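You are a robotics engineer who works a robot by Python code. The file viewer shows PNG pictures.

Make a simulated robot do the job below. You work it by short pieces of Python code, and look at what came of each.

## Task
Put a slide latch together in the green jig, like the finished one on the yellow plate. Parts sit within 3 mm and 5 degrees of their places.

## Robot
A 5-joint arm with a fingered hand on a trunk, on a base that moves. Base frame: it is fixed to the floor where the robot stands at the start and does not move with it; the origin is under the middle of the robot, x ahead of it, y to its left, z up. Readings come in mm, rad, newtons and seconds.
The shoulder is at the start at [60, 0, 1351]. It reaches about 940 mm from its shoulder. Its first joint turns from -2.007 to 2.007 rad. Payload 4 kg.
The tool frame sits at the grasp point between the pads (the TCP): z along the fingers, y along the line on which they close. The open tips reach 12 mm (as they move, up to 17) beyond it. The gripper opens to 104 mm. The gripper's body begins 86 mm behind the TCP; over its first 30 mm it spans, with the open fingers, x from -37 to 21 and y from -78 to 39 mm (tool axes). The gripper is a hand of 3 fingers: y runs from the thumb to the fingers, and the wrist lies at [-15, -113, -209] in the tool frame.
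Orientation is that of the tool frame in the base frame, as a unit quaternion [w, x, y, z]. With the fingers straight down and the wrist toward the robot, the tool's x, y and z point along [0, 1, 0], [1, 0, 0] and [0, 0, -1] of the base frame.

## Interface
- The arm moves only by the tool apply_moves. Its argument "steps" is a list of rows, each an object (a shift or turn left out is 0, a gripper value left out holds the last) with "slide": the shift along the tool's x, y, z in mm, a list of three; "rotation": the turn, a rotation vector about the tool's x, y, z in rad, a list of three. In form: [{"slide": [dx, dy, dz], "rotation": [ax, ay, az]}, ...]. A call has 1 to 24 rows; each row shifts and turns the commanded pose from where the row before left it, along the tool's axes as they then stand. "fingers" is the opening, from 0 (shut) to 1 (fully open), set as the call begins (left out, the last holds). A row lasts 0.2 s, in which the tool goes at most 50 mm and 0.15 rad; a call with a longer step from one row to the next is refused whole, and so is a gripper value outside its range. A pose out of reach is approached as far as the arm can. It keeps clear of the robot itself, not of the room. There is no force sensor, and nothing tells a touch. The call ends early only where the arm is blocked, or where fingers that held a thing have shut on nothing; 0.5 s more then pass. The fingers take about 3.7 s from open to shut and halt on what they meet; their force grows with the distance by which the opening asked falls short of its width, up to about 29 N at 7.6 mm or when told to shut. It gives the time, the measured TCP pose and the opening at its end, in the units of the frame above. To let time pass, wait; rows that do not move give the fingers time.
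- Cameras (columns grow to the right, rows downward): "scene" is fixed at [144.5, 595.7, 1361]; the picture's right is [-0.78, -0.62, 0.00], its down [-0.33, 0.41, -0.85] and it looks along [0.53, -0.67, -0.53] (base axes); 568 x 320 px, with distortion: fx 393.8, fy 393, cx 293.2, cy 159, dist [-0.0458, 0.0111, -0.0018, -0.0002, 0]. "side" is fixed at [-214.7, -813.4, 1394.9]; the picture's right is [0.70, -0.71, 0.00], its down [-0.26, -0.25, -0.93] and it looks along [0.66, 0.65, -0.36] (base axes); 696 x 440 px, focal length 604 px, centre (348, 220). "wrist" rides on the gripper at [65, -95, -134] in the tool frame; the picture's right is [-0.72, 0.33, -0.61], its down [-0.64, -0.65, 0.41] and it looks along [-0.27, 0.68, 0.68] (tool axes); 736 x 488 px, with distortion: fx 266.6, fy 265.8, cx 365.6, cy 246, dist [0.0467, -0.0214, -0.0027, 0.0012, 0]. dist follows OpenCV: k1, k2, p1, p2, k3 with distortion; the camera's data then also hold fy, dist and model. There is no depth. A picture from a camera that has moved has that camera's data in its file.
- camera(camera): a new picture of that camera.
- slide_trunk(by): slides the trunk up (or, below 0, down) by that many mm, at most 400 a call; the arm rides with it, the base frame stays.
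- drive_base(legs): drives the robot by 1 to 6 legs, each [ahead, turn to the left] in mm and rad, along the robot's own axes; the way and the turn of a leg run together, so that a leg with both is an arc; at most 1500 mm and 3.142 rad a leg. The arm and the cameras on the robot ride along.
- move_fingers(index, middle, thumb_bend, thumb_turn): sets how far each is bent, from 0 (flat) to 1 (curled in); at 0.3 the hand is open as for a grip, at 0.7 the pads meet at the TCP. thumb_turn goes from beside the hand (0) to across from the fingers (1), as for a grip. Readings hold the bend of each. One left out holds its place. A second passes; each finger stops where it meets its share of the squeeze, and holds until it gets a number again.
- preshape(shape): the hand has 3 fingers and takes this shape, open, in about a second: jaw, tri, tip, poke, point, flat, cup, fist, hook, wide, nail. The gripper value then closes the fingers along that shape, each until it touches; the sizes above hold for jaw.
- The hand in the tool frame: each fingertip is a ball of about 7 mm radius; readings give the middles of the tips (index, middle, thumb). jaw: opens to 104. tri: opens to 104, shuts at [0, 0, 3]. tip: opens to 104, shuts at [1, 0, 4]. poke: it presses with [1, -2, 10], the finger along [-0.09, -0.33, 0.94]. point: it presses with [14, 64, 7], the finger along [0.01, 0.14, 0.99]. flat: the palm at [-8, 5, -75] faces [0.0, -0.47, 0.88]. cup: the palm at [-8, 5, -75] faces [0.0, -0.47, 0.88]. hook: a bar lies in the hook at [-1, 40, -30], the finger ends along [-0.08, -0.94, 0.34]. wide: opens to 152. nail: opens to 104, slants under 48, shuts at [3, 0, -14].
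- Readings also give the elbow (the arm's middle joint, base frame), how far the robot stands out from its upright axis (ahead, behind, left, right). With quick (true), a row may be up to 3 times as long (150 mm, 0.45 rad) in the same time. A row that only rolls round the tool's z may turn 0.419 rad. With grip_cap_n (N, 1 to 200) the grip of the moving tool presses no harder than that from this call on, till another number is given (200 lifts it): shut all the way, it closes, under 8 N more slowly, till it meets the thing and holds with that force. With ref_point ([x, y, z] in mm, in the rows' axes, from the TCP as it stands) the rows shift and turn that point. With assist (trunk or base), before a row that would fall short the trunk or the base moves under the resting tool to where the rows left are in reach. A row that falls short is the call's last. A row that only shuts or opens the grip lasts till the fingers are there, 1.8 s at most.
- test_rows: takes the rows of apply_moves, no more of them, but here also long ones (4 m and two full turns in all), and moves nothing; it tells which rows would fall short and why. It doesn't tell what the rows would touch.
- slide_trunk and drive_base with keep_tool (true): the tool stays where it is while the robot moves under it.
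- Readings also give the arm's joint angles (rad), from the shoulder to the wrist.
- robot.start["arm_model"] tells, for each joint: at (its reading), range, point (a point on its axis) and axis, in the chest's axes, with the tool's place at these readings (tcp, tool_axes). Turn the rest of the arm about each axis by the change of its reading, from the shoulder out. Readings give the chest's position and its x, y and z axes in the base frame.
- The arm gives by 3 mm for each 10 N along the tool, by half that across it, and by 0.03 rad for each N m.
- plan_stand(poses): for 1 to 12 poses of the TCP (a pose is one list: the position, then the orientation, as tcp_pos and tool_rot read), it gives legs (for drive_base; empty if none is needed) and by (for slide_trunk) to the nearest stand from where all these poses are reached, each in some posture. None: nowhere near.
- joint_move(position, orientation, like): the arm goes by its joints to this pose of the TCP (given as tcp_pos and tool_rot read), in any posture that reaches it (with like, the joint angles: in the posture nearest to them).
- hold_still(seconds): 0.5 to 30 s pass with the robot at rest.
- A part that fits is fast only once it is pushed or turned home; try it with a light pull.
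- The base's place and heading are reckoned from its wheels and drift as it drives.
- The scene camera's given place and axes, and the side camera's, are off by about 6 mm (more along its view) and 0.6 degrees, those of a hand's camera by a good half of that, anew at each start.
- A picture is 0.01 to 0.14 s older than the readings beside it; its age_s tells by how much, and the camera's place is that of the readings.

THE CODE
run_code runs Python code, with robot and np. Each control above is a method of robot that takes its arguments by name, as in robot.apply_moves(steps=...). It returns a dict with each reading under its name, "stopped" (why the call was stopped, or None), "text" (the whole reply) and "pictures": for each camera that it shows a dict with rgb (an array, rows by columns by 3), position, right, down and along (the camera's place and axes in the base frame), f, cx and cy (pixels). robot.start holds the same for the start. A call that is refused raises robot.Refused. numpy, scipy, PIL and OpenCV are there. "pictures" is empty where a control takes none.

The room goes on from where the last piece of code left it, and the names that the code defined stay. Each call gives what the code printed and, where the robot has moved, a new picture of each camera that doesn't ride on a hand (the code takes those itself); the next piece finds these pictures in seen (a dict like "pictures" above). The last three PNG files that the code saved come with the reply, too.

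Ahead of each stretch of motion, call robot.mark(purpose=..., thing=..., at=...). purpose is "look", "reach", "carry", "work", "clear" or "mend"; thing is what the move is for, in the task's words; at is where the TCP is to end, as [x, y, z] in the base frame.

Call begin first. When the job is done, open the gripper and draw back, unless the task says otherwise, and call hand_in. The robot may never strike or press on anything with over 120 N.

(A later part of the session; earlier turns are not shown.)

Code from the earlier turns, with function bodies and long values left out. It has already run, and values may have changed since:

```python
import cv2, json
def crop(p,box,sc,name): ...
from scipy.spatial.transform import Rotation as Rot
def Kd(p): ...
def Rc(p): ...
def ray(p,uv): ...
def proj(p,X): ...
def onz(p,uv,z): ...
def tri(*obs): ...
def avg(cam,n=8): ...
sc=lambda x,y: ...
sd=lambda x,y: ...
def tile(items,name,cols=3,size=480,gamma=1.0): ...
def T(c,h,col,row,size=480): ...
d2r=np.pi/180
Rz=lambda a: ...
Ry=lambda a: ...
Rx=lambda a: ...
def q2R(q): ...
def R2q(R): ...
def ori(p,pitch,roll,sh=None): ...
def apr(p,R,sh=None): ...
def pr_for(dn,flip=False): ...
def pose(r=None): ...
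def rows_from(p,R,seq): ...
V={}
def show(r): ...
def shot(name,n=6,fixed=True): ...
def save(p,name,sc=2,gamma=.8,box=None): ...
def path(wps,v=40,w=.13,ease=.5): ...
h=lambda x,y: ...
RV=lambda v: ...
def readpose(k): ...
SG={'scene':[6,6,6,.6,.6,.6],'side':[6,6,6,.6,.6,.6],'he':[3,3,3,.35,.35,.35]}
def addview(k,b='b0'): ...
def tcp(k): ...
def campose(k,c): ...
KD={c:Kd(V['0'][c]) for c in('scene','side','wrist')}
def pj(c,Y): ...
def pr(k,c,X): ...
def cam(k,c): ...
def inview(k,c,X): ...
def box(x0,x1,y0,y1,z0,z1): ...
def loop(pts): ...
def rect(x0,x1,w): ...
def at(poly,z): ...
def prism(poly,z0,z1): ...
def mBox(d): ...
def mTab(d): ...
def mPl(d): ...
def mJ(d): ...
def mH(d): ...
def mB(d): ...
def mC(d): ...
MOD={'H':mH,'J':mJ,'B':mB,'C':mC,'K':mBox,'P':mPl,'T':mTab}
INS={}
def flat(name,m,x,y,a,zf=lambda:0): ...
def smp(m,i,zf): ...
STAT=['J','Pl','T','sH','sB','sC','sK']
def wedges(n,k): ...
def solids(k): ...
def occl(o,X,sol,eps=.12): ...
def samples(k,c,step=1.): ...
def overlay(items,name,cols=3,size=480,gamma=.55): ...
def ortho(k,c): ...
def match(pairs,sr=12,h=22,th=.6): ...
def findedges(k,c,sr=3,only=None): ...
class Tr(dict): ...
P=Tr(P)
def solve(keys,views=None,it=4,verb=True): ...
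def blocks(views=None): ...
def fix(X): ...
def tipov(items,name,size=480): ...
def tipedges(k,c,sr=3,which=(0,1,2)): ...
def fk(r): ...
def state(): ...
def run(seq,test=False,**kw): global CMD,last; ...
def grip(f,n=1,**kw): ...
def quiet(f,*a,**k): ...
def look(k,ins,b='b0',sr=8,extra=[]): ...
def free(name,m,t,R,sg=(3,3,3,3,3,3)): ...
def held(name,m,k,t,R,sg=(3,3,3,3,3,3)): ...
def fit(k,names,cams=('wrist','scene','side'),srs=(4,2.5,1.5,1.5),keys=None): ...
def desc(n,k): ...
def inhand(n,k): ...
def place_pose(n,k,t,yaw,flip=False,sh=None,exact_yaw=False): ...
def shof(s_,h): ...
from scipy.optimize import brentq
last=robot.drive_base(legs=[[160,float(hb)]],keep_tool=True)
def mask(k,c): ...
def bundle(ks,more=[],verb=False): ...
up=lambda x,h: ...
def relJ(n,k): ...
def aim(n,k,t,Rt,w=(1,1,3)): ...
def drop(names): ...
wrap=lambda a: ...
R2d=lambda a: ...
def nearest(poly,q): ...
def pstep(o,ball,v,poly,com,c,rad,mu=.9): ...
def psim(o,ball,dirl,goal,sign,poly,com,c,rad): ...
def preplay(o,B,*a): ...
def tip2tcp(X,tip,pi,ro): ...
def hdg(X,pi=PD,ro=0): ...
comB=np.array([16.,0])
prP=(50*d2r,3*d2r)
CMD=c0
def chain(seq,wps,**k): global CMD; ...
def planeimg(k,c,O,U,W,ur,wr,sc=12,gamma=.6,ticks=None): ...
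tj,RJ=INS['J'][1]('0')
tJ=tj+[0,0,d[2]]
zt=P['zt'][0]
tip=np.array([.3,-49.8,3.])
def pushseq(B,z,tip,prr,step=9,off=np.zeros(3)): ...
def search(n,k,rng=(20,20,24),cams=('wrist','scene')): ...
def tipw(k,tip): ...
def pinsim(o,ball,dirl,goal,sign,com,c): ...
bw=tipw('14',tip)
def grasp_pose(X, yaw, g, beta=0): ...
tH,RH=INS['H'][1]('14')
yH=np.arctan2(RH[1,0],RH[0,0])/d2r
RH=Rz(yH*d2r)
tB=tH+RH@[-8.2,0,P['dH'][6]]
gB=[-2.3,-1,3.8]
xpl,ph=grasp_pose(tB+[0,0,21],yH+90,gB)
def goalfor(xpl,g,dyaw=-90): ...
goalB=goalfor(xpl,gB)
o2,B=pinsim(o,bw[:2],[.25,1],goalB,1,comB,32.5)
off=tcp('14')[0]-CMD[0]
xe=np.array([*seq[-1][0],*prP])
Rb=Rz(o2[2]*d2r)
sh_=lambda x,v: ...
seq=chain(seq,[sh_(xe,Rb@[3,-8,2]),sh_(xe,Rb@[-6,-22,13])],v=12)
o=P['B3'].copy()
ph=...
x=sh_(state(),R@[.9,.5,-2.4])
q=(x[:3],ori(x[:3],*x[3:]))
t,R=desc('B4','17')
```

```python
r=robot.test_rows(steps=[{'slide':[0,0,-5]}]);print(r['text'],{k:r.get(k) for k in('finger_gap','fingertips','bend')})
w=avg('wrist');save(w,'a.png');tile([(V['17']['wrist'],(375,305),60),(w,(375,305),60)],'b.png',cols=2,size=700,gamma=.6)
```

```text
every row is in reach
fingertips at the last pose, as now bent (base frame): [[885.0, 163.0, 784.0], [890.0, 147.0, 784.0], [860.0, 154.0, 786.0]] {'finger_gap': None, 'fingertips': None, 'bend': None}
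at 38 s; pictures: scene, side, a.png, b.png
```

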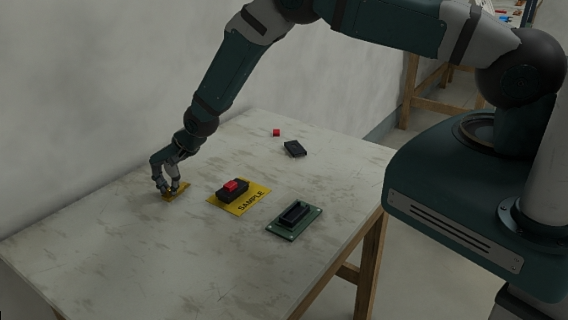

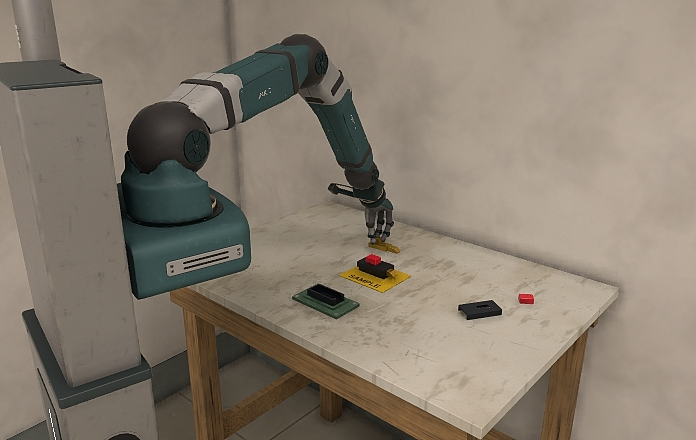

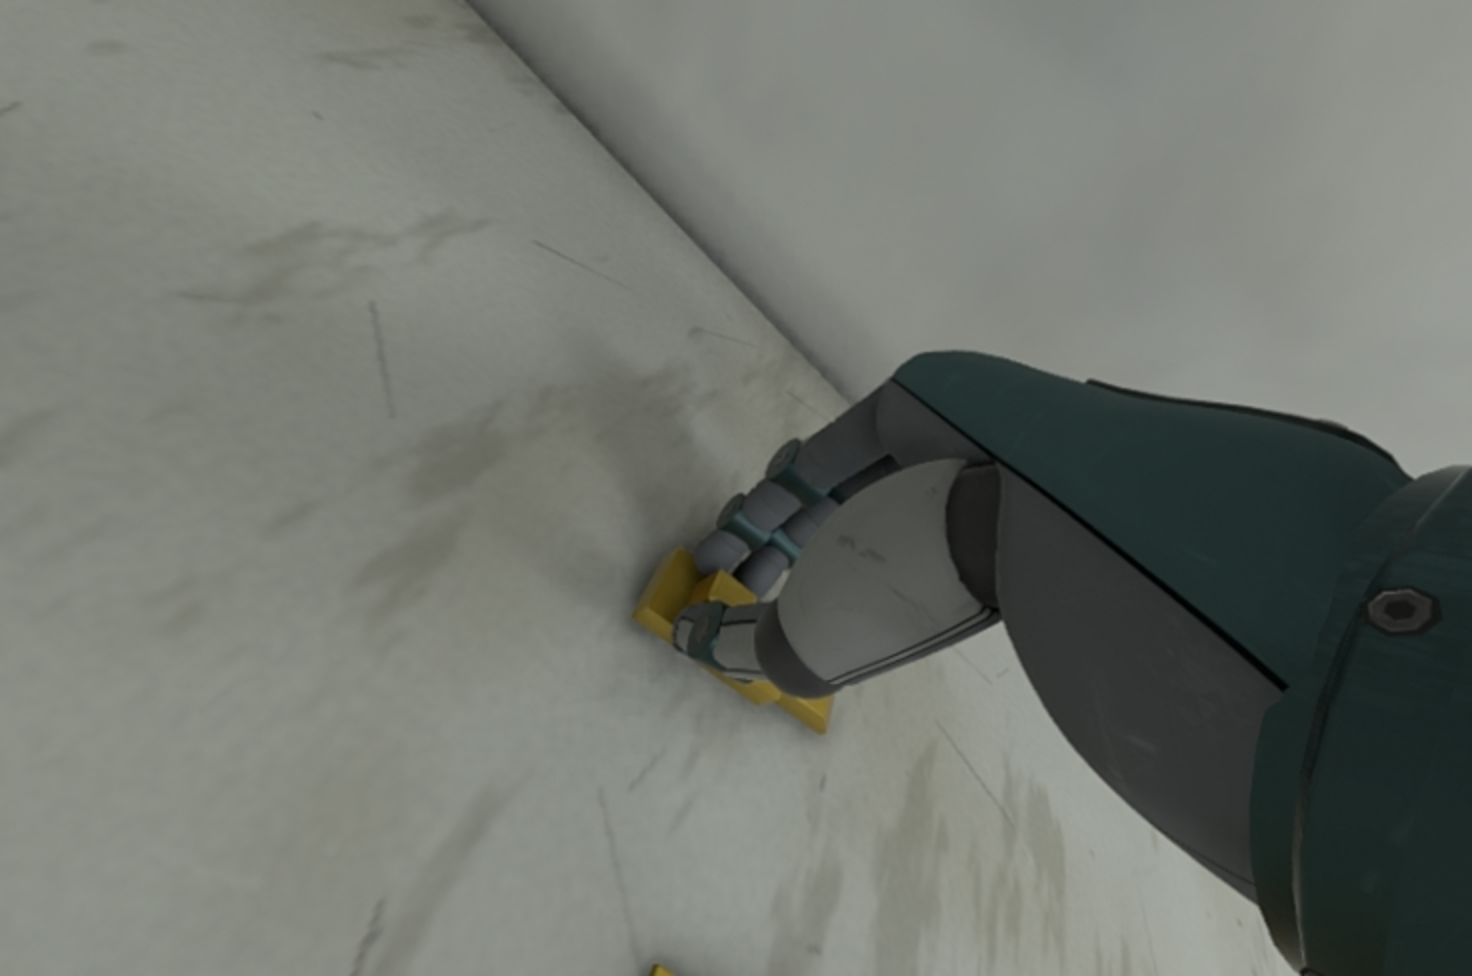

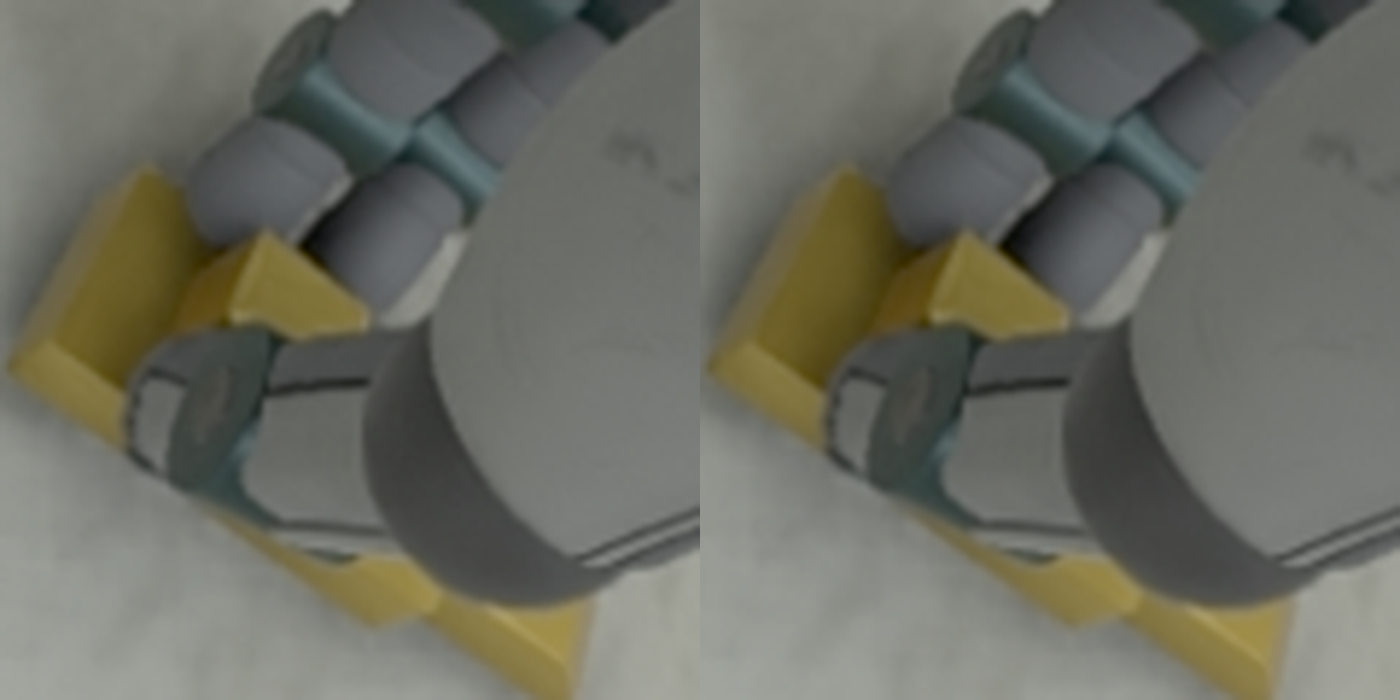

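```python
import inspect
_mask=mask
def mask(k,c):
    if 'm'+c in V[k] or c!='wrist':return _mask(k,c)
    m=np.ones((488,736),np.uint8);p,R=tcp(k);o,Rr=campose(k,c);ft=np.array(V[k]['r']['fingertips']);segs=[];W=lambda x:p+R@np.array(x,float)
    for t in ft[:2]:
        b=np.array([t[0],45,-68.]);mid=np.array([t[0],min(t[1]*.45+38,64),-38+(59-t[1])*.1]);d=(t*.6+mid*.4)+[0,3,0]
        segs+=[(W(t),W(d),6.8,8),(W(d),W(mid),8.5,9.5),(W(mid),W(b),9,10)]
    t=ft[2];d=t+(np.array([0,-46,-50])-t)*.3;segs+=[(W(t),W(d),8,10),(W(d),W([0,-38,-55]),9,8)]
    dy=np.interp(t[1],[-41,-25,-13],[0,-24,-54])
    cv2.fillPoly(m,[(np.array([(1472,460),(1410,470),(1340,415),(1090,375),(960,345),(915,350),(885,380),(870,480),(810,540),(770,615+dy*.3),(745,680+dy*.8),(760,735+dy),(800,757+dy),(850,740+dy),(965,665+dy*.6),(1010,640),(1120,790),(1300,900),(1310,976),(1472,976)])/2).astype(np.int32)],0)
    for a,b,r0,r1 in segs:
        for u in np.linspace(0,1,12):
            Y=(a+(b-a)*u-o)@Rr;q=pj(c,Y);cv2.circle(m,(int(q[0]*8),int(q[1]*8)),int(8*(r0+(r1-r0)*u)*KD[c][0][0,0]/Y[2]),0,-1,8,3)
    m=cv2.erode(m,np.ones((5,5),np.uint8));m[:4]=0;m[-4:]=0;m[:,:4]=0;m[:,-4:]=0;V[k]['m'+c]=m;return m
xp,_,_=place_pose('B4','17',tB,yH,exact_yaw=True)
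robot.mark(purpose='carry',thing='latch bolt',at=[float(v) for v in xp[:3]])
x=state();run(path([up(x,20)],v=7,ease=.4))
look('18',['H','B4','C0','K0'],b='b1');held('B5','B','18',*INS['B4'][1]('18'));V['18']['ins']=STAT+['H','B5','C0','K0'];fit('18',['B5']);t,R=desc('B5','18');print(P['B5'])
overlay([('18',c,'B5',55) for c in('wrist','scene','side')],'a.png')
if np.abs(P['B5']).max()<2:
    xp,_,ypr=place_pose('B5','18',tB,yH,exact_yaw=True);print(xp,ypr)
    run(path([[840,145,842,*x[3:]],[640,68,846,*xp[3:]],up(xp,28),up(xp,18)],v=34))
    look('19',['H','B5','C0','K0'],b='b1');fit('19',['B5','J','H'],keys=['v19','B5','H'],srs=(2,1.5));relJ('B5','19');relJ('H','19')
    overlay([('19',c,'H',60) for c in('wrist','scene','side')],'b.png')
```

```text
{'t': 39.2, 'stopped': None, 'tcp_pos': [875.2, 154.6, 803.8], 'tool_rot': [-0.022, 0.648, 0.761, 0.02], 'finger_gap': 6.0, 'bend': [0.72, 0.67, 0.67, 1.0], 'fingertips': [[6.1, 1.5, 1.5], [-10.5, 11.1, 3.6], [2.1, -7.5, 1.4]], 'joint angles': [-0.408, 1.175, 0.0, 1.346, 0.0, -0.031, 0.099], 'chest position': [160.5, -13.2, 1182.4], 'robot x, y, heading': [161.9, -15.0, -0.168]}
err [ 0.08 -0.85  1.12] [-0.15 -0.14  0.19]
18 n 209 [ 0.02  0.28 -0.22  0.03  0.03 -0.01] [875.14 155.9  803.95]
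B5 pos [872.51 153.95 783.84] h 23.71 ypr [-82.43   6.17  -0.57]
[ 1.73 -2.12 -3.64  0.89  5.95  2.  ]
at 39 s; pictures: scene, side, a.png
```

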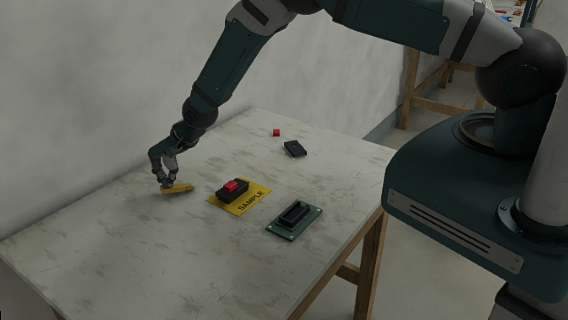

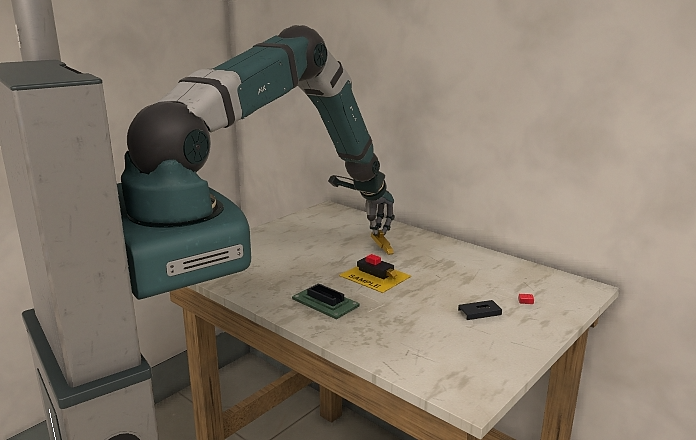

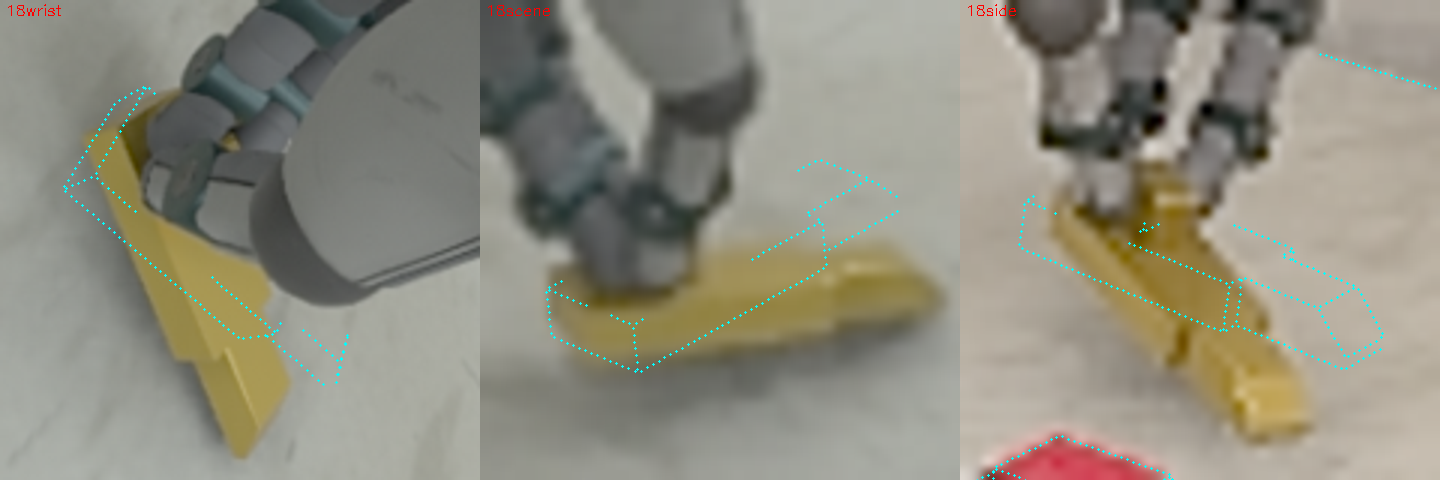

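```python
look('18b',['H','B5','C0','K0'],b='b1');drop(['B5'])
def yellow(im):return (im[...,0]-im[...,2]>.42*im[...,0])&(im[...,0]>35)
def silfit(n,k,seg,x0s,cams=('wrist','scene','side')):
    from scipy.optimize import minimize
    D=[];c0=wedges(n,k).reshape(-1,3).mean(0)
    for c in cams:
        u,v=pr(k,c,c0).astype(int);h=90 if c=='wrist' else 26;z=1 if c=='wrist' else 4;im=cv2.resize(V[k][c]['rgb'][v-h:v+h,u-h:u+h].astype(np.float32),None,fx=z,fy=z);m=cv2.resize(mask(k,c)[v-h:v+h,u-h:u+h],None,fx=z,fy=z)
        for nm in V[k]['ins']:
            if nm in STAT and nm!='T':
                Y=(wedges(nm,k).reshape(-1,3)-campose(k,c)[0])@campose(k,c)[1]
                if c!='wrist':cv2.fillConvexPoly(m,cv2.convexHull(((pj(c,Y)+.5-[u-h,v-h])*z).astype(np.int32)),0)
        D.append((c,np.array([u-h,v-h]),z,seg(im).astype(np.float32),m))
    def f(x):
        P[n]=x;m_,g=INS[n];t,R=g(k);e=0
        for c,o0,z,S,m in D:
            I=np.zeros(S.shape,np.uint8)
            for b in MOD[m_](P['d'+m_])[1]:cv2.fillConvexPoly(I,cv2.convexHull((((pr(k,c,b@R.T+t)+.5-o0)*z-.5)*16).astype(np.int32)),255,cv2.LINE_8,4)
            e+=(cv2.GaussianBlur((I/255.-S)*m,(0,0),1.5)**2).sum()
        return e
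    rs=[minimize(f,x0,method='Nelder-Mead',options=dict(initial_simplex=np.vstack([x0,x0+np.eye(len(x0))*6]),maxfev=700)) for x0 in np.array(x0s,float)];r=min(rs,key=lambda r:r.fun);P[n]=r.x;print([round(r.fun) for r in rs])
SG['B5']=[30]*6
silfit('B5','18b',yellow,[[0,0,0,0,0,30],[0,0,0,15,0,30],[0,0,0,-15,0,30]]);fit('18b',['B5'],srs=(2,1.5));t,R=desc('B5','18b');print([R.T@(tipw('18b',np.array(f))-t) for f in last['fingertips']]);print(wedges('B5','18b')[...,2].min()-zt)
overlay([('18b',c,'B5',55) for c in('wrist','scene','side')],'a.png')
```

```text
18b n 206 [ 0.02  0.26 -0.23  0.04  0.02 -0.01] [875.14 155.88 803.94]
[257, 242, 402]
B5 pos [877.62 153.73 777.99] h 17.85 ypr [-108.25   13.57   -5.46]
[array([-13.06,  -6.66,  21.85]), array([-2.47,  9.44, 22.78]), array([ -5.54, -12.92,  22.91])]
1.803921759021705
at 39 s; pictures: a.png
```

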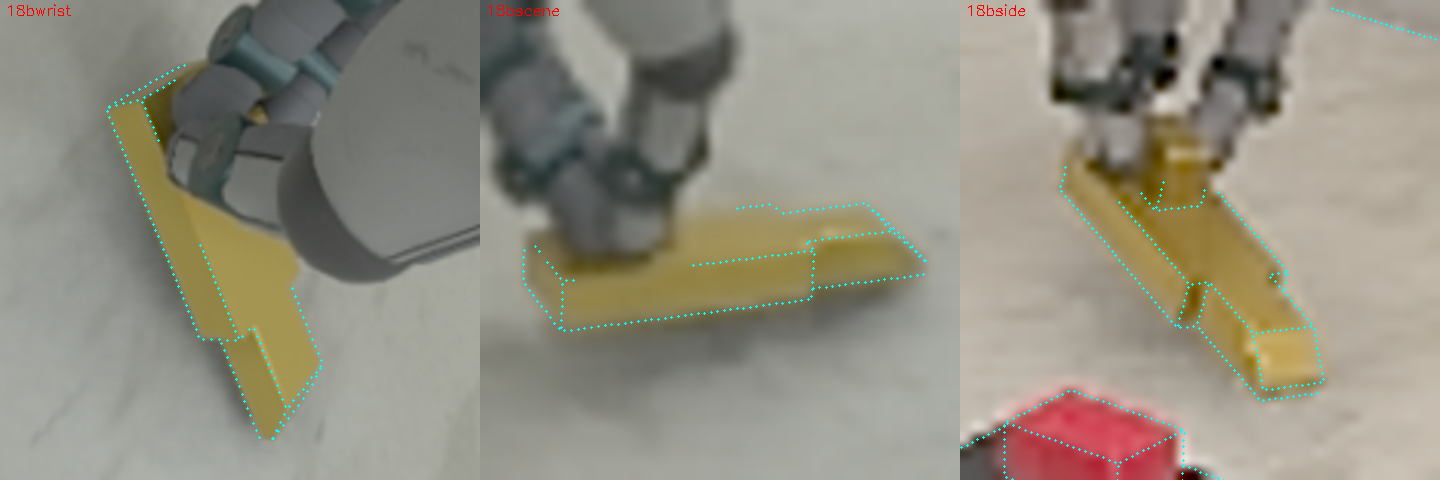

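```python
tt=np.array([*t[:2],zt]);print(goalB(tt))
for ex in(False,True):
    x,e,ypr=place_pose('B5','18b',tt,goalB(tt),exact_yaw=ex);print(x[:3],x[3:]/d2r,e,ypr)
x=aim('B5','18b',tt,Rz(goalB(tt)*d2r),w=(3,1,3));print(x[:3],x[3:]/d2r,[(x[:3]+ori(x[:3],*x[3:])@f)[2]-zt for f in last['fingertips']])
run(path([up(x,6),x],v=6),test=True)
```

```text
-79.98665069697181
[871.79 160.7  784.67] [ 52.81 -18.6 ] -6.426467259060765 [-86.41   0.     0.  ]
[870.42 161.79 783.96] [ 52.81 -26.02] 1.3414816313289563e-09 [-79.99  -4.43   0.7 ]
aim d [ -4.45   6.15 -19.89] [  0.66 -31.23] left [ 0.04 -4.22 -0.32]
[870.66 161.59 782.79] [ 53.51 -25.29] [np.float64(19.57014441854426), np.float64(21.23758593631817), np.float64(21.17233502961335)]
7 every row is in reach
fingertips at the last pose, as now bent (base frame): [[868.0, 167.0, 781.0], [886.0, 159.0, 782.0], [864.0, 158.0, 783.0]]
at 39 s; pictures: scene, side
```

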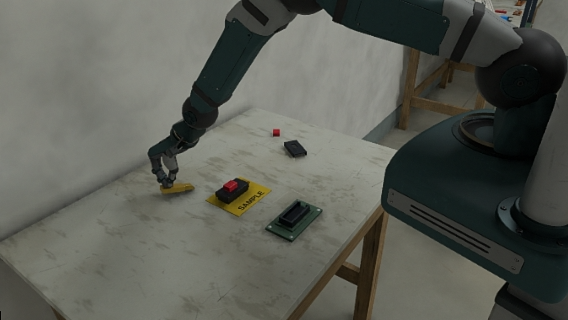

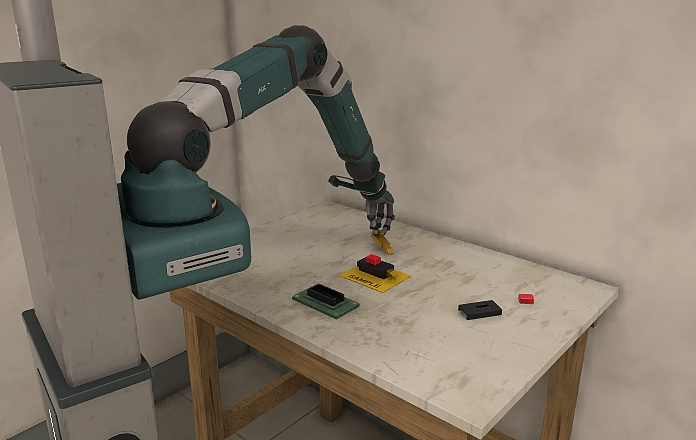

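```python
x,e,ypr=place_pose('B5','18b',tt+[0,0,17],goalB(tt),exact_yaw=True)
robot.mark(purpose='mend',thing='latch bolt',at=[float(v) for v in x[:3]])
run(path([x],w=.12))
look('19',['H','B5','C0','K0'],b='b1');held('B6','B','19',*INS['B5'][1]('19'),sg=[5]*6);V['19']['ins']=STAT+['H','B6','C0','K0'];fit('19',['B6']);t,R=desc('B6','19');print(P['B6'])
overlay([('19',c,'B6',55) for c in('wrist','scene','side')],'a.png')
tile([(V[k]['wrist'],(365,335),70) for k in('18b','19')],'b.png',cols=2,size=700,gamma=.6)
```

```text
{'t': 41.3, 'stopped': None, 'tcp_pos': [871.2, 162.4, 801.7], 'tool_rot': [0.109, 0.442, 0.887, -0.081], 'finger_gap': 5.2, 'bend': [0.72, 0.67, 0.68, 1.0], 'fingertips': [[4.5, 1.2, 2.2], [-10.5, 11.1, 3.6], [2.1, -7.5, 1.4]], 'joint angles': [-0.45, 1.175, 0.0, 1.344, 0.0, -0.026, -0.456], 'chest position': [160.6, -13.1, 1182.4], 'robot x, y, heading': [161.9, -15.0, -0.168]}
err [0.78 0.61 0.74] [-0.04  0.1   0.06]
19 n 171 [-1.15 -0.37  0.15 -0.   -0.09 -0.  ] [869.69 162.55 801.8 ]
B6 pos [877.93 153.71 777.1 ] h 16.96 ypr [-79.17  -5.1    1.6 ]
[-0.94  0.38  1.17 -0.67 -0.96 -0.56]
at 41 s; pictures: scene, side, a.png, b.png
```

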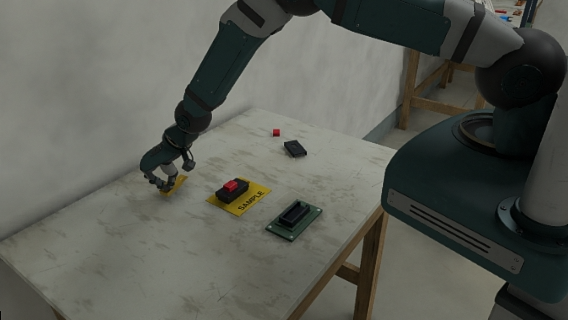

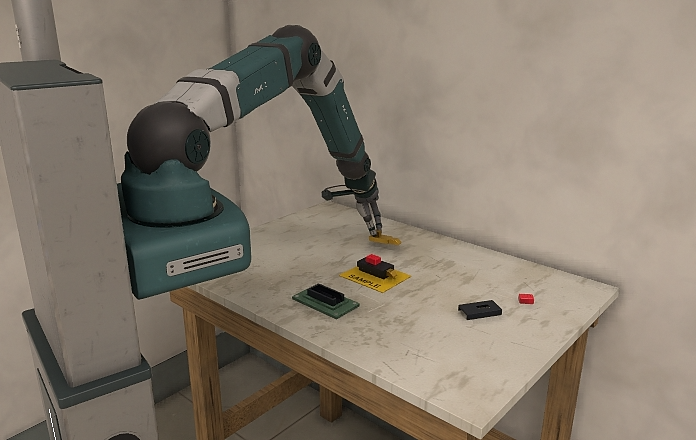

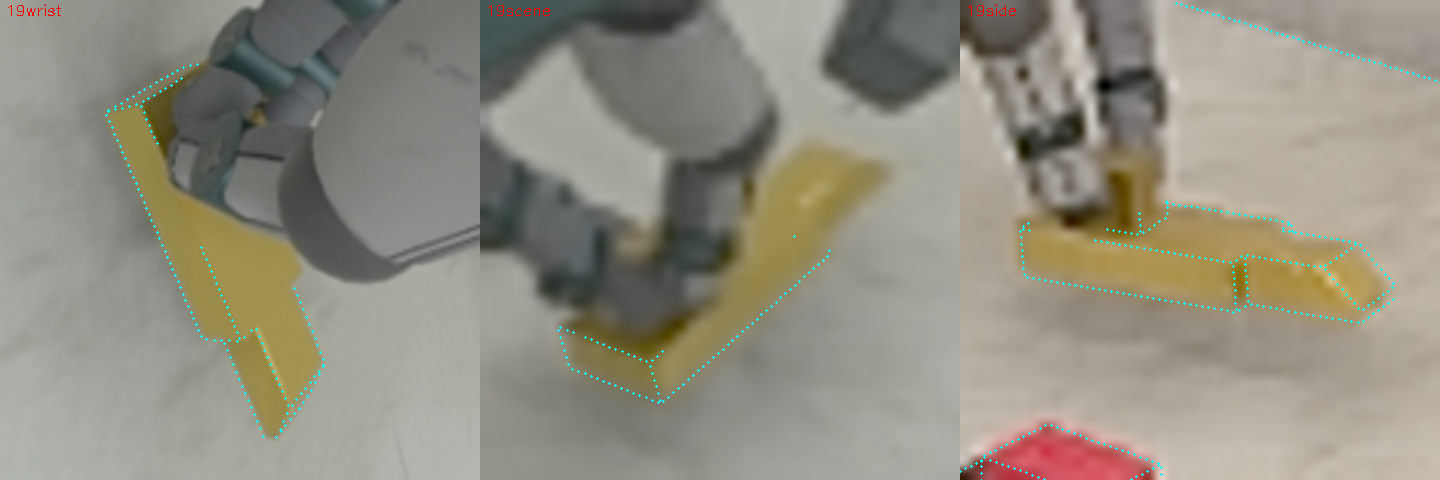

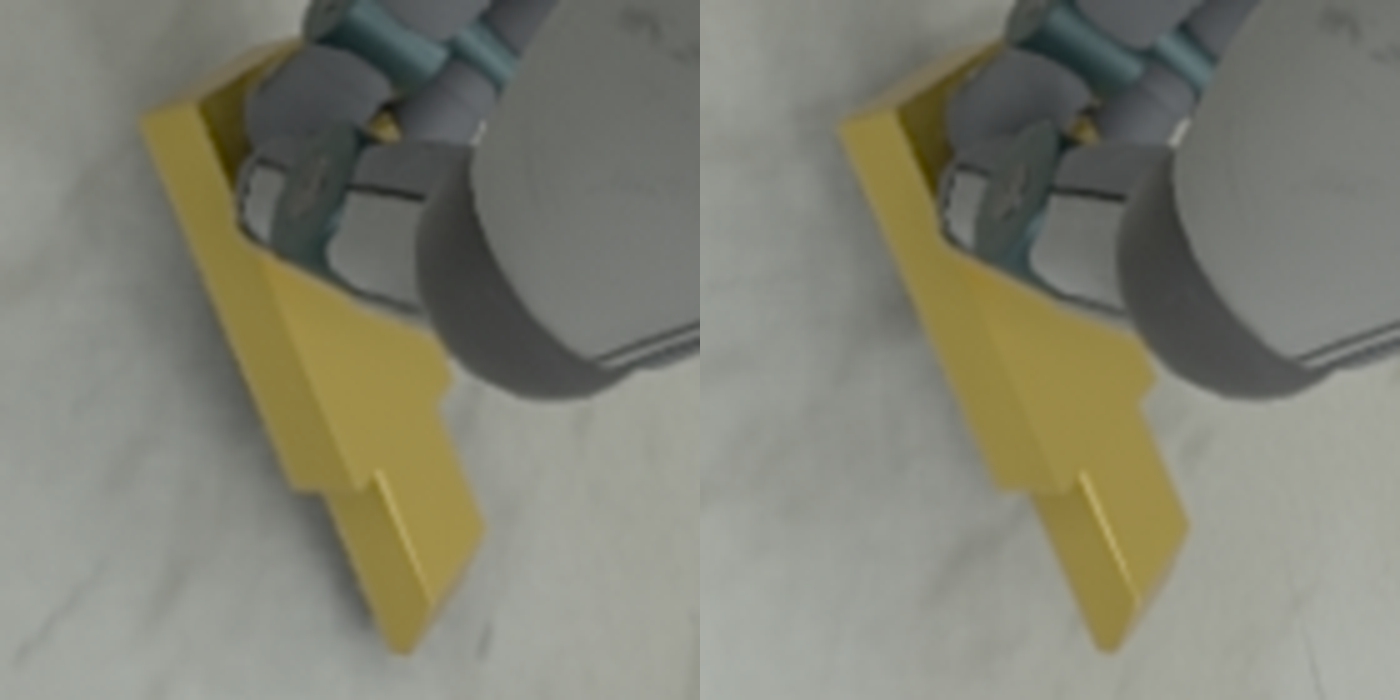

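```python
xp,_,ypr=place_pose('B6','19',tB,yH,exact_yaw=True);print(xp,ypr)
robot.mark(purpose='carry',thing='latch bolt',at=[float(v) for v in xp[:3]])
x=state();run(path([[790,168,824,*x[3:]],[680,140,828,*xp[3:]],[600,72,827,*xp[3:]],up(xp,19)],v=30,ease=.4))
look('20',['H','B6','C0','K0'],b='b1');held('B7','B','20',*INS['B6'][1]('20'),sg=[2]*6);V['20']['ins']=STAT+['H','B7','C0','K0']
fit('20',['B7','J','H'],keys=['v20','B7','H'],srs=(2.5,1.5,1.5));print(P['B7']);relJ('B7','20');relJ('H','20');print(tcp('20')[0]-CMD[0])
overlay([('20',c,'H',65) for c in('wrist','scene','side')],'a.png');tile([(V[k]['wrist'],(365,335),70) for k in('19','20')],'b.png',cols=2,size=700,gamma=.5)
```

```text
[566.67  48.65 801.03   0.93  -0.4 ] [-86.09  -3.23   0.57]
{'t': 44.3, 'stopped': None, 'tcp_pos': [565.2, 47.9, 823.0], 'tool_rot': [0.089, 0.494, 0.861, -0.08], 'finger_gap': 3.2, 'bend': [0.72, 0.68, 0.68, 1.0], 'fingertips': [[4.7, -1.1, 1.9], [-11.4, 10.1, 3.3], [1.0, -9.2, 2.0]], 'joint angles': [-0.375, 0.803, 0.0, 2.515, 0.0, -0.812, -0.401], 'chest position': [160.5, -13.2, 1182.4], 'robot x, y, heading': [161.9, -15.0, -0.168]}
err [-1.47 -0.75  2.97] [-0.18  0.08  0.15]
20 n 441 [-0.27  0.5   0.05 -0.   -0.04  0.01] [564.73  48.55 822.74]
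[-0.43 -0.42 -0.76 -3.35 -0.92 -4.11]
B7 in jig frame [-8.1  -2.14 31.02] ypr [ 5.17 -3.1   2.9 ]
H in jig frame [-0.01 -0.44  0.92] ypr [-0.23 -0.03  0.18]
[-1.97 -0.14  2.75]
at 44 s; pictures: scene, side, a.png, b.png
```

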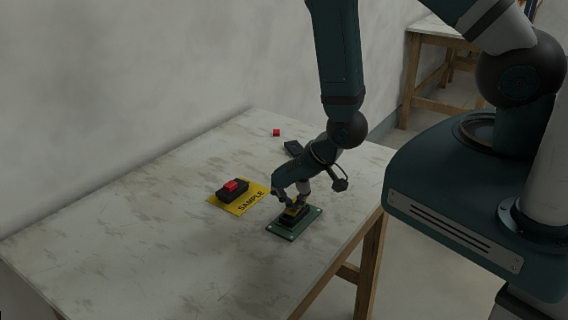

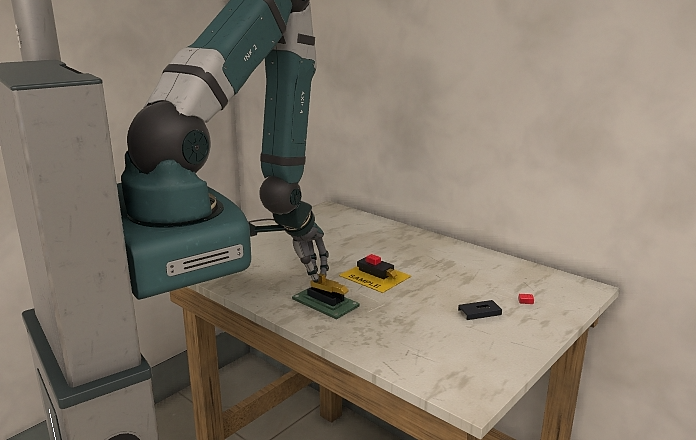

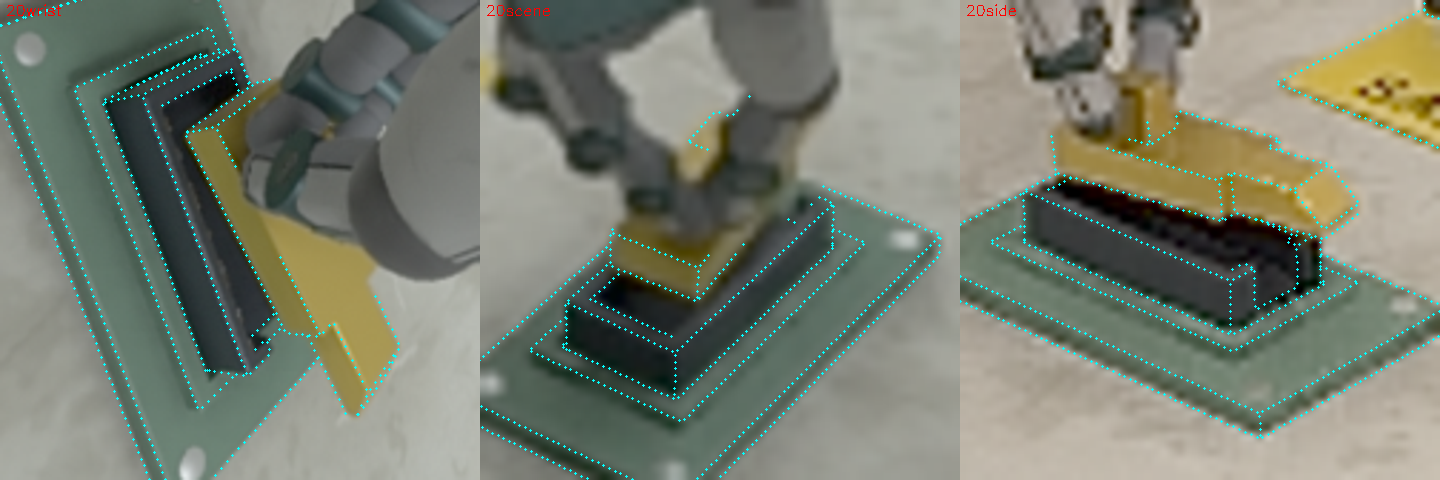

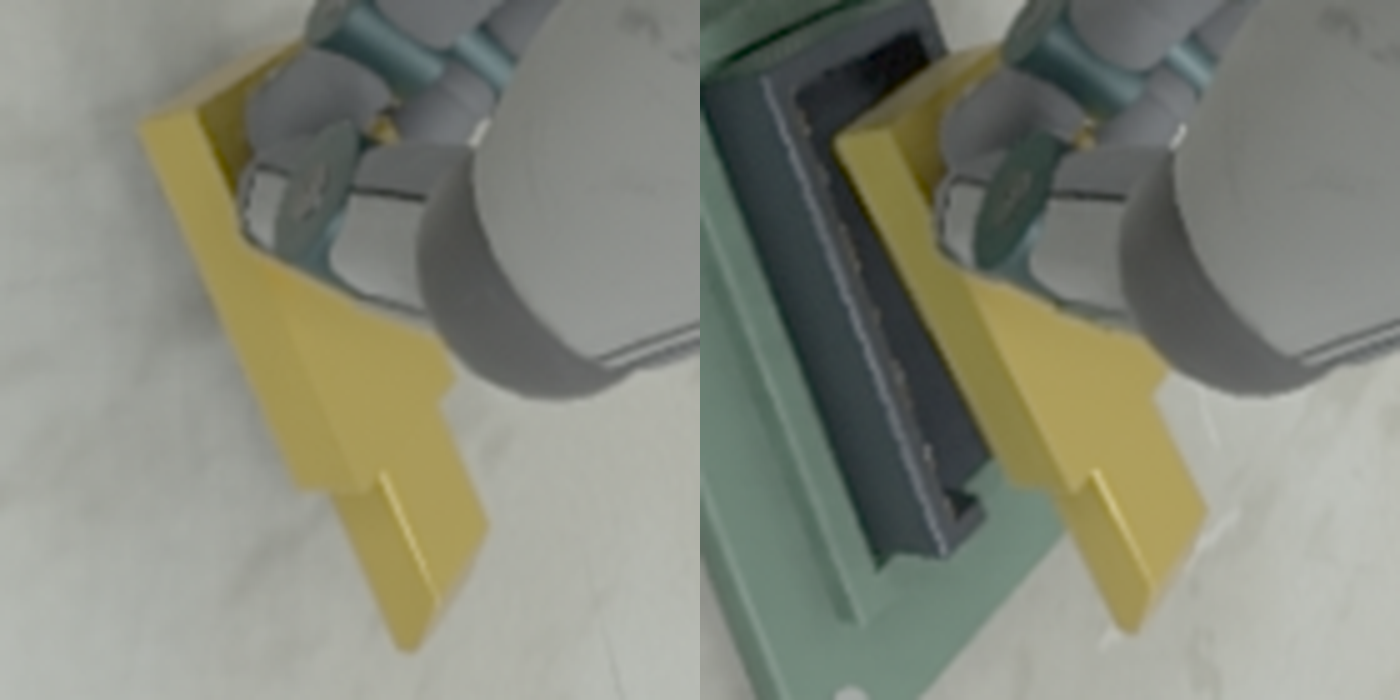

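```python
tH=tJ+RJ@[-.1,-.2,1.0];yH=P['J'][2]+.1;RH=Rz(yH*d2r);tB=tH+RH@[-8.2,0,P['dH'][6]]
def relH(n,k):
    t,R=INS[n][1](k);d=RH.T@(t-tH);a=Rot.from_matrix(RH.T@R).as_euler('ZYX',degrees=True);print(n,'in housing frame',d,'ypr',a);return d,a
def again(k,old,new,rest,sg=[2]*6,srs=(2.5,1.5,1.5),hh=60,name='a.png'):
    look(k,rest+[old],b='b1');held(new,INS[old][0],k,*INS[old][1](k),sg=sg);V[k]['ins']=STAT+rest+[new]
    fit(k,[new,'J'],keys=['v'+k,new],srs=srs);print('slip',P[new],'arm err',tcp(k)[0]-CMD[0]);r=relH(new,k)
    overlay([(k,c,new,hh) for c in('wrist','scene','side')],name);return r
x=aim('B7','20',tB+[0,0,16.5],RH,w=(2,1,4))
run(path([x],v=4,w=.06))
again('21','B7','B8',['H','C0','K0'])
```

```text
aim d [ 4.1  -0.25 -5.44] [2.64 5.38] left [ 0.01 -0.27 -0.01]
{'t': 45.3, 'stopped': None, 'tcp_pos': [569.2, 48.8, 815.1], 'tool_rot': [0.05, 0.533, 0.841, -0.077], 'finger_gap': 3.2, 'bend': [0.72, 0.68, 0.68, 1.0], 'fingertips': [[4.7, -1.1, 1.9], [-11.4, 10.1, 3.3], [1.0, -9.2, 2.0]], 'joint angles': [-0.36, 0.812, 0.0, 2.475, 0.0, -0.737, -0.305], 'chest position': [160.4, -13.3, 1182.4], 'robot x, y, heading': [161.9, -15.0, -0.168]}
err [-1.57  0.4   0.51] [ 0.03  0.01 -0.  ]
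21 n 387 [-0.34 -0.59  0.31 -0.08 -0.12 -0.08] [569.03  48.02 815.57]
slip [ 0.16 -0.29 -0.54 -0.23  0.16 -0.06] arm err [-1.73 -0.41  1.04]
B8 in housing frame [-8.12 -0.07 22.68] ypr [-0.11  0.07  0.31]
at 45 s; pictures: scene, side, a.png
```

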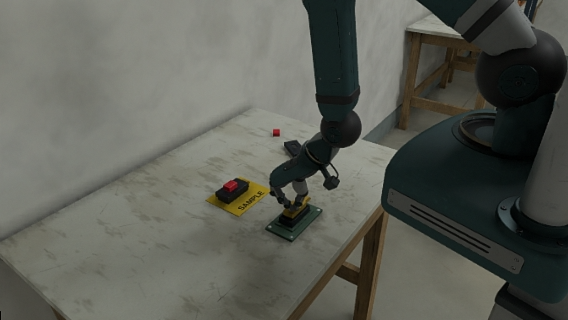

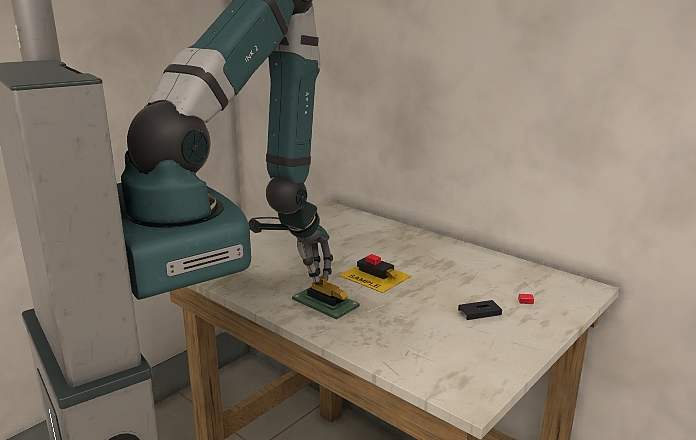

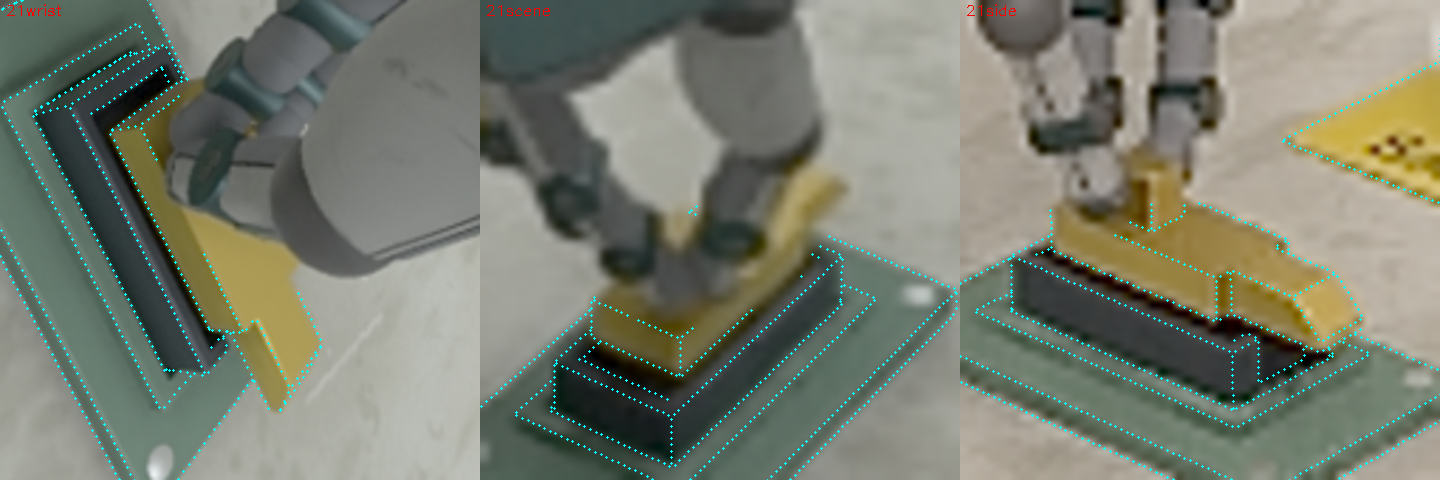

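```python
x=up(state(),-15.0)
run(path([x],v=4))
again('22','B8','B9',['H','C0','K0'])
```

```text
{'t': 46.8, 'stopped': None, 'tcp_pos': [569.7, 47.5, 802.2], 'tool_rot': [0.051, 0.533, 0.841, -0.077], 'finger_gap': 3.2, 'bend': [0.72, 0.68, 0.68, 1.0], 'fingertips': [[4.7, -1.1, 1.9], [-11.4, 10.1, 3.3], [1.0, -9.2, 2.0]], 'joint angles': [-0.361, 0.866, 0.0, 2.45, 0.0, -0.768, -0.305], 'chest position': [160.5, -13.2, 1182.4], 'robot x, y, heading': [161.9, -15.0, -0.168]}
err [-1.07 -0.9   2.61] [-0.03 -0.09  0.01]
22 n 350 [-0.51  0.29 -0.65 -0.02 -0.09 -0.  ] [569.08  48.26 801.31]
slip [ 0.93 -0.88 -2.16 -0.55  0.54  0.32] arm err [-1.71 -0.17  1.78]
B9 in housing frame [-9.28 -1.15 10.45] ypr [-0.32  0.77  0.74]
at 47 s; pictures: scene, side, a.png
```

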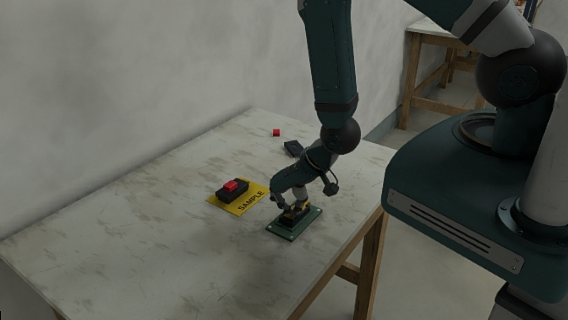

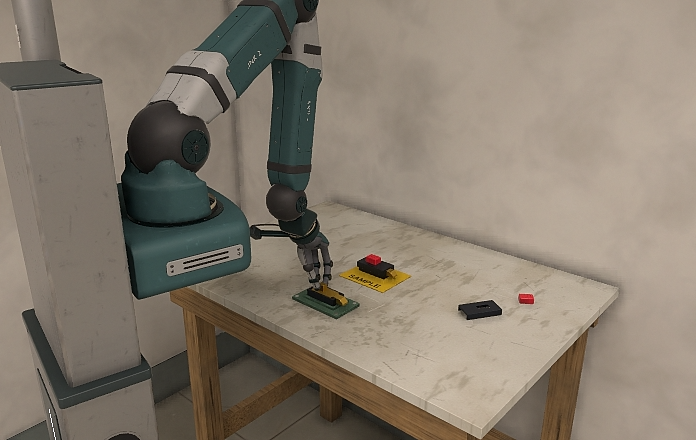

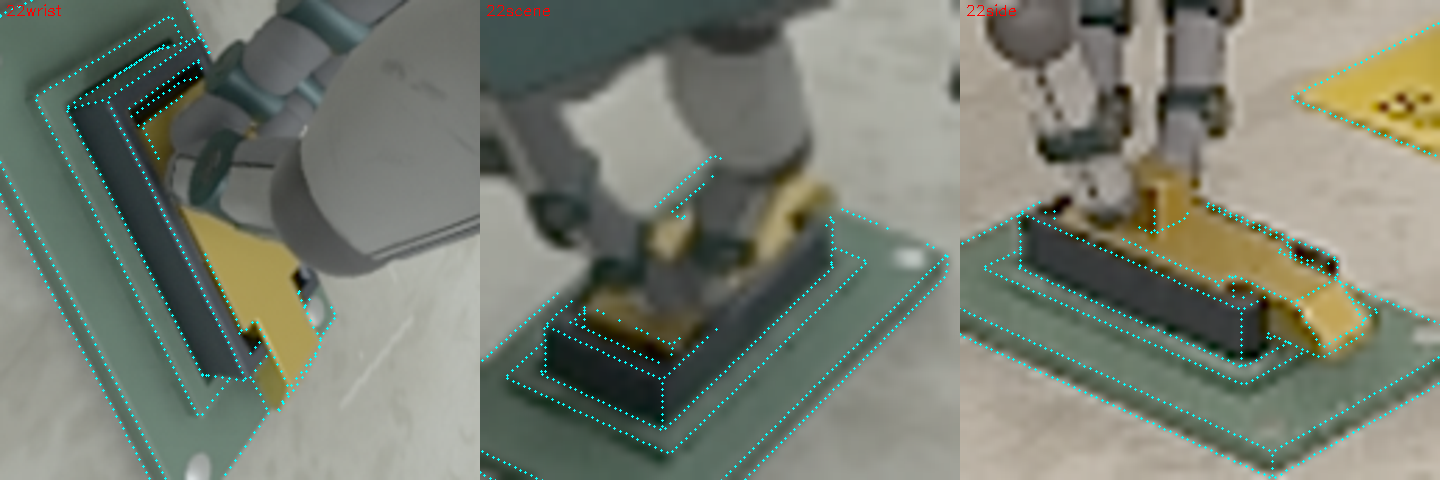

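```python
drop(['B9','B4','B5']);d=P['dC'];polyC=rect(-d[0]/2,d[0]/2,d[1]);comC=np.array([-2.,0]);prC=(46.5*d2r,3*d2r)
tC=tH+RH@[-1.75,0,10.4];gC=[-2,-1.3,3.8]
xplC,ph=grasp_pose(tC+[0,0,9.5],yH+90,gC);goalC=goalfor(xplC,gC);print(ph)
o=P['C0'].copy();b0=o[:2]+R2d(o[2]*d2r)@[34,-21.1-8-4]
for c in(30,42):
    o2,B=psim(o,b0,[.36,1],goalC,1,polyC,comC,c,8);print(c,o2,len(B)*.2,B[::len(B)//5].round().tolist(),R2d(o2[2]*d2r).T@(B[-1]-o2[:2]))
xh=tip2tcp(np.array([*b0,zt+10]),tip,*prC);x=state()
seq=chain([(x[:3]+[0,0,h],CMD[1]) for h in(-.6,-.9,-.6,1.5)],[up(x,24),[625,-40,838,49*d2r,-4*d2r]],v=22)
robot.mark(purpose='clear',thing='latch bolt',at=[625,-40,838])
run(seq,fingers=.8)
free('B','B',tB,RH,sg=[3,1,1.5,1,1,1]);look('23',['H','B','C0','K0'],b='b1');fit('23',['B','J'],keys=['v23','B'],srs=(2,1.5));d_,a_=relH('B','23')
overlay([('23',c,'B',60) for c in('wrist','scene','side')],'a.png')
```

```text
-2.18971745535357
30 [ 787.02 -266.81  242.7 ] 106.60000000000001 [[759.0, -180.0], [744.0, -195.0], [736.0, -214.0], [734.0, -235.0], [739.0, -256.0], [750.0, -274.0]] [ 23.03 -28.99]
42 [ 784.28 -298.97  239.81] 140.0 [[759.0, -180.0], [740.0, -200.0], [729.0, -226.0], [727.0, -254.0], [733.0, -281.0]] [ 23.41 -28.98]
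{'t': 50.5, 'stopped': None, 'tcp_pos': [627.0, -41.2, 836.9], 'tool_rot': [0.041, 0.714, 0.699, 0.01], 'finger_gap': 85.1, 'bend': [0.38, 0.38, 0.37, 0.98], 'fingertips': [[5.3, 49.7, 4.2], [-12.3, 49.7, 3.7], [0.2, -50.4, 3.3]], 'joint angles': [-0.096, 0.785, 0.0, 2.424, 0.0, -0.785, -0.066], 'chest position': [160.4, -13.3, 1182.4], 'robot x, y, heading': [161.9, -15.0, -0.168]}
err [ 2.  -1.2 -1.1] [ 0.15 -0.23 -0.3 ]
23 n 324 [-0.89  0.26  0.7  -0.06  0.03 -0.07] [625.84 -40.7  838.13]
B in housing frame [-6.91 -3.55 11.24] ypr [ 0.09  0.99 -7.06]
at 50 s; pictures: scene, side, a.png
```

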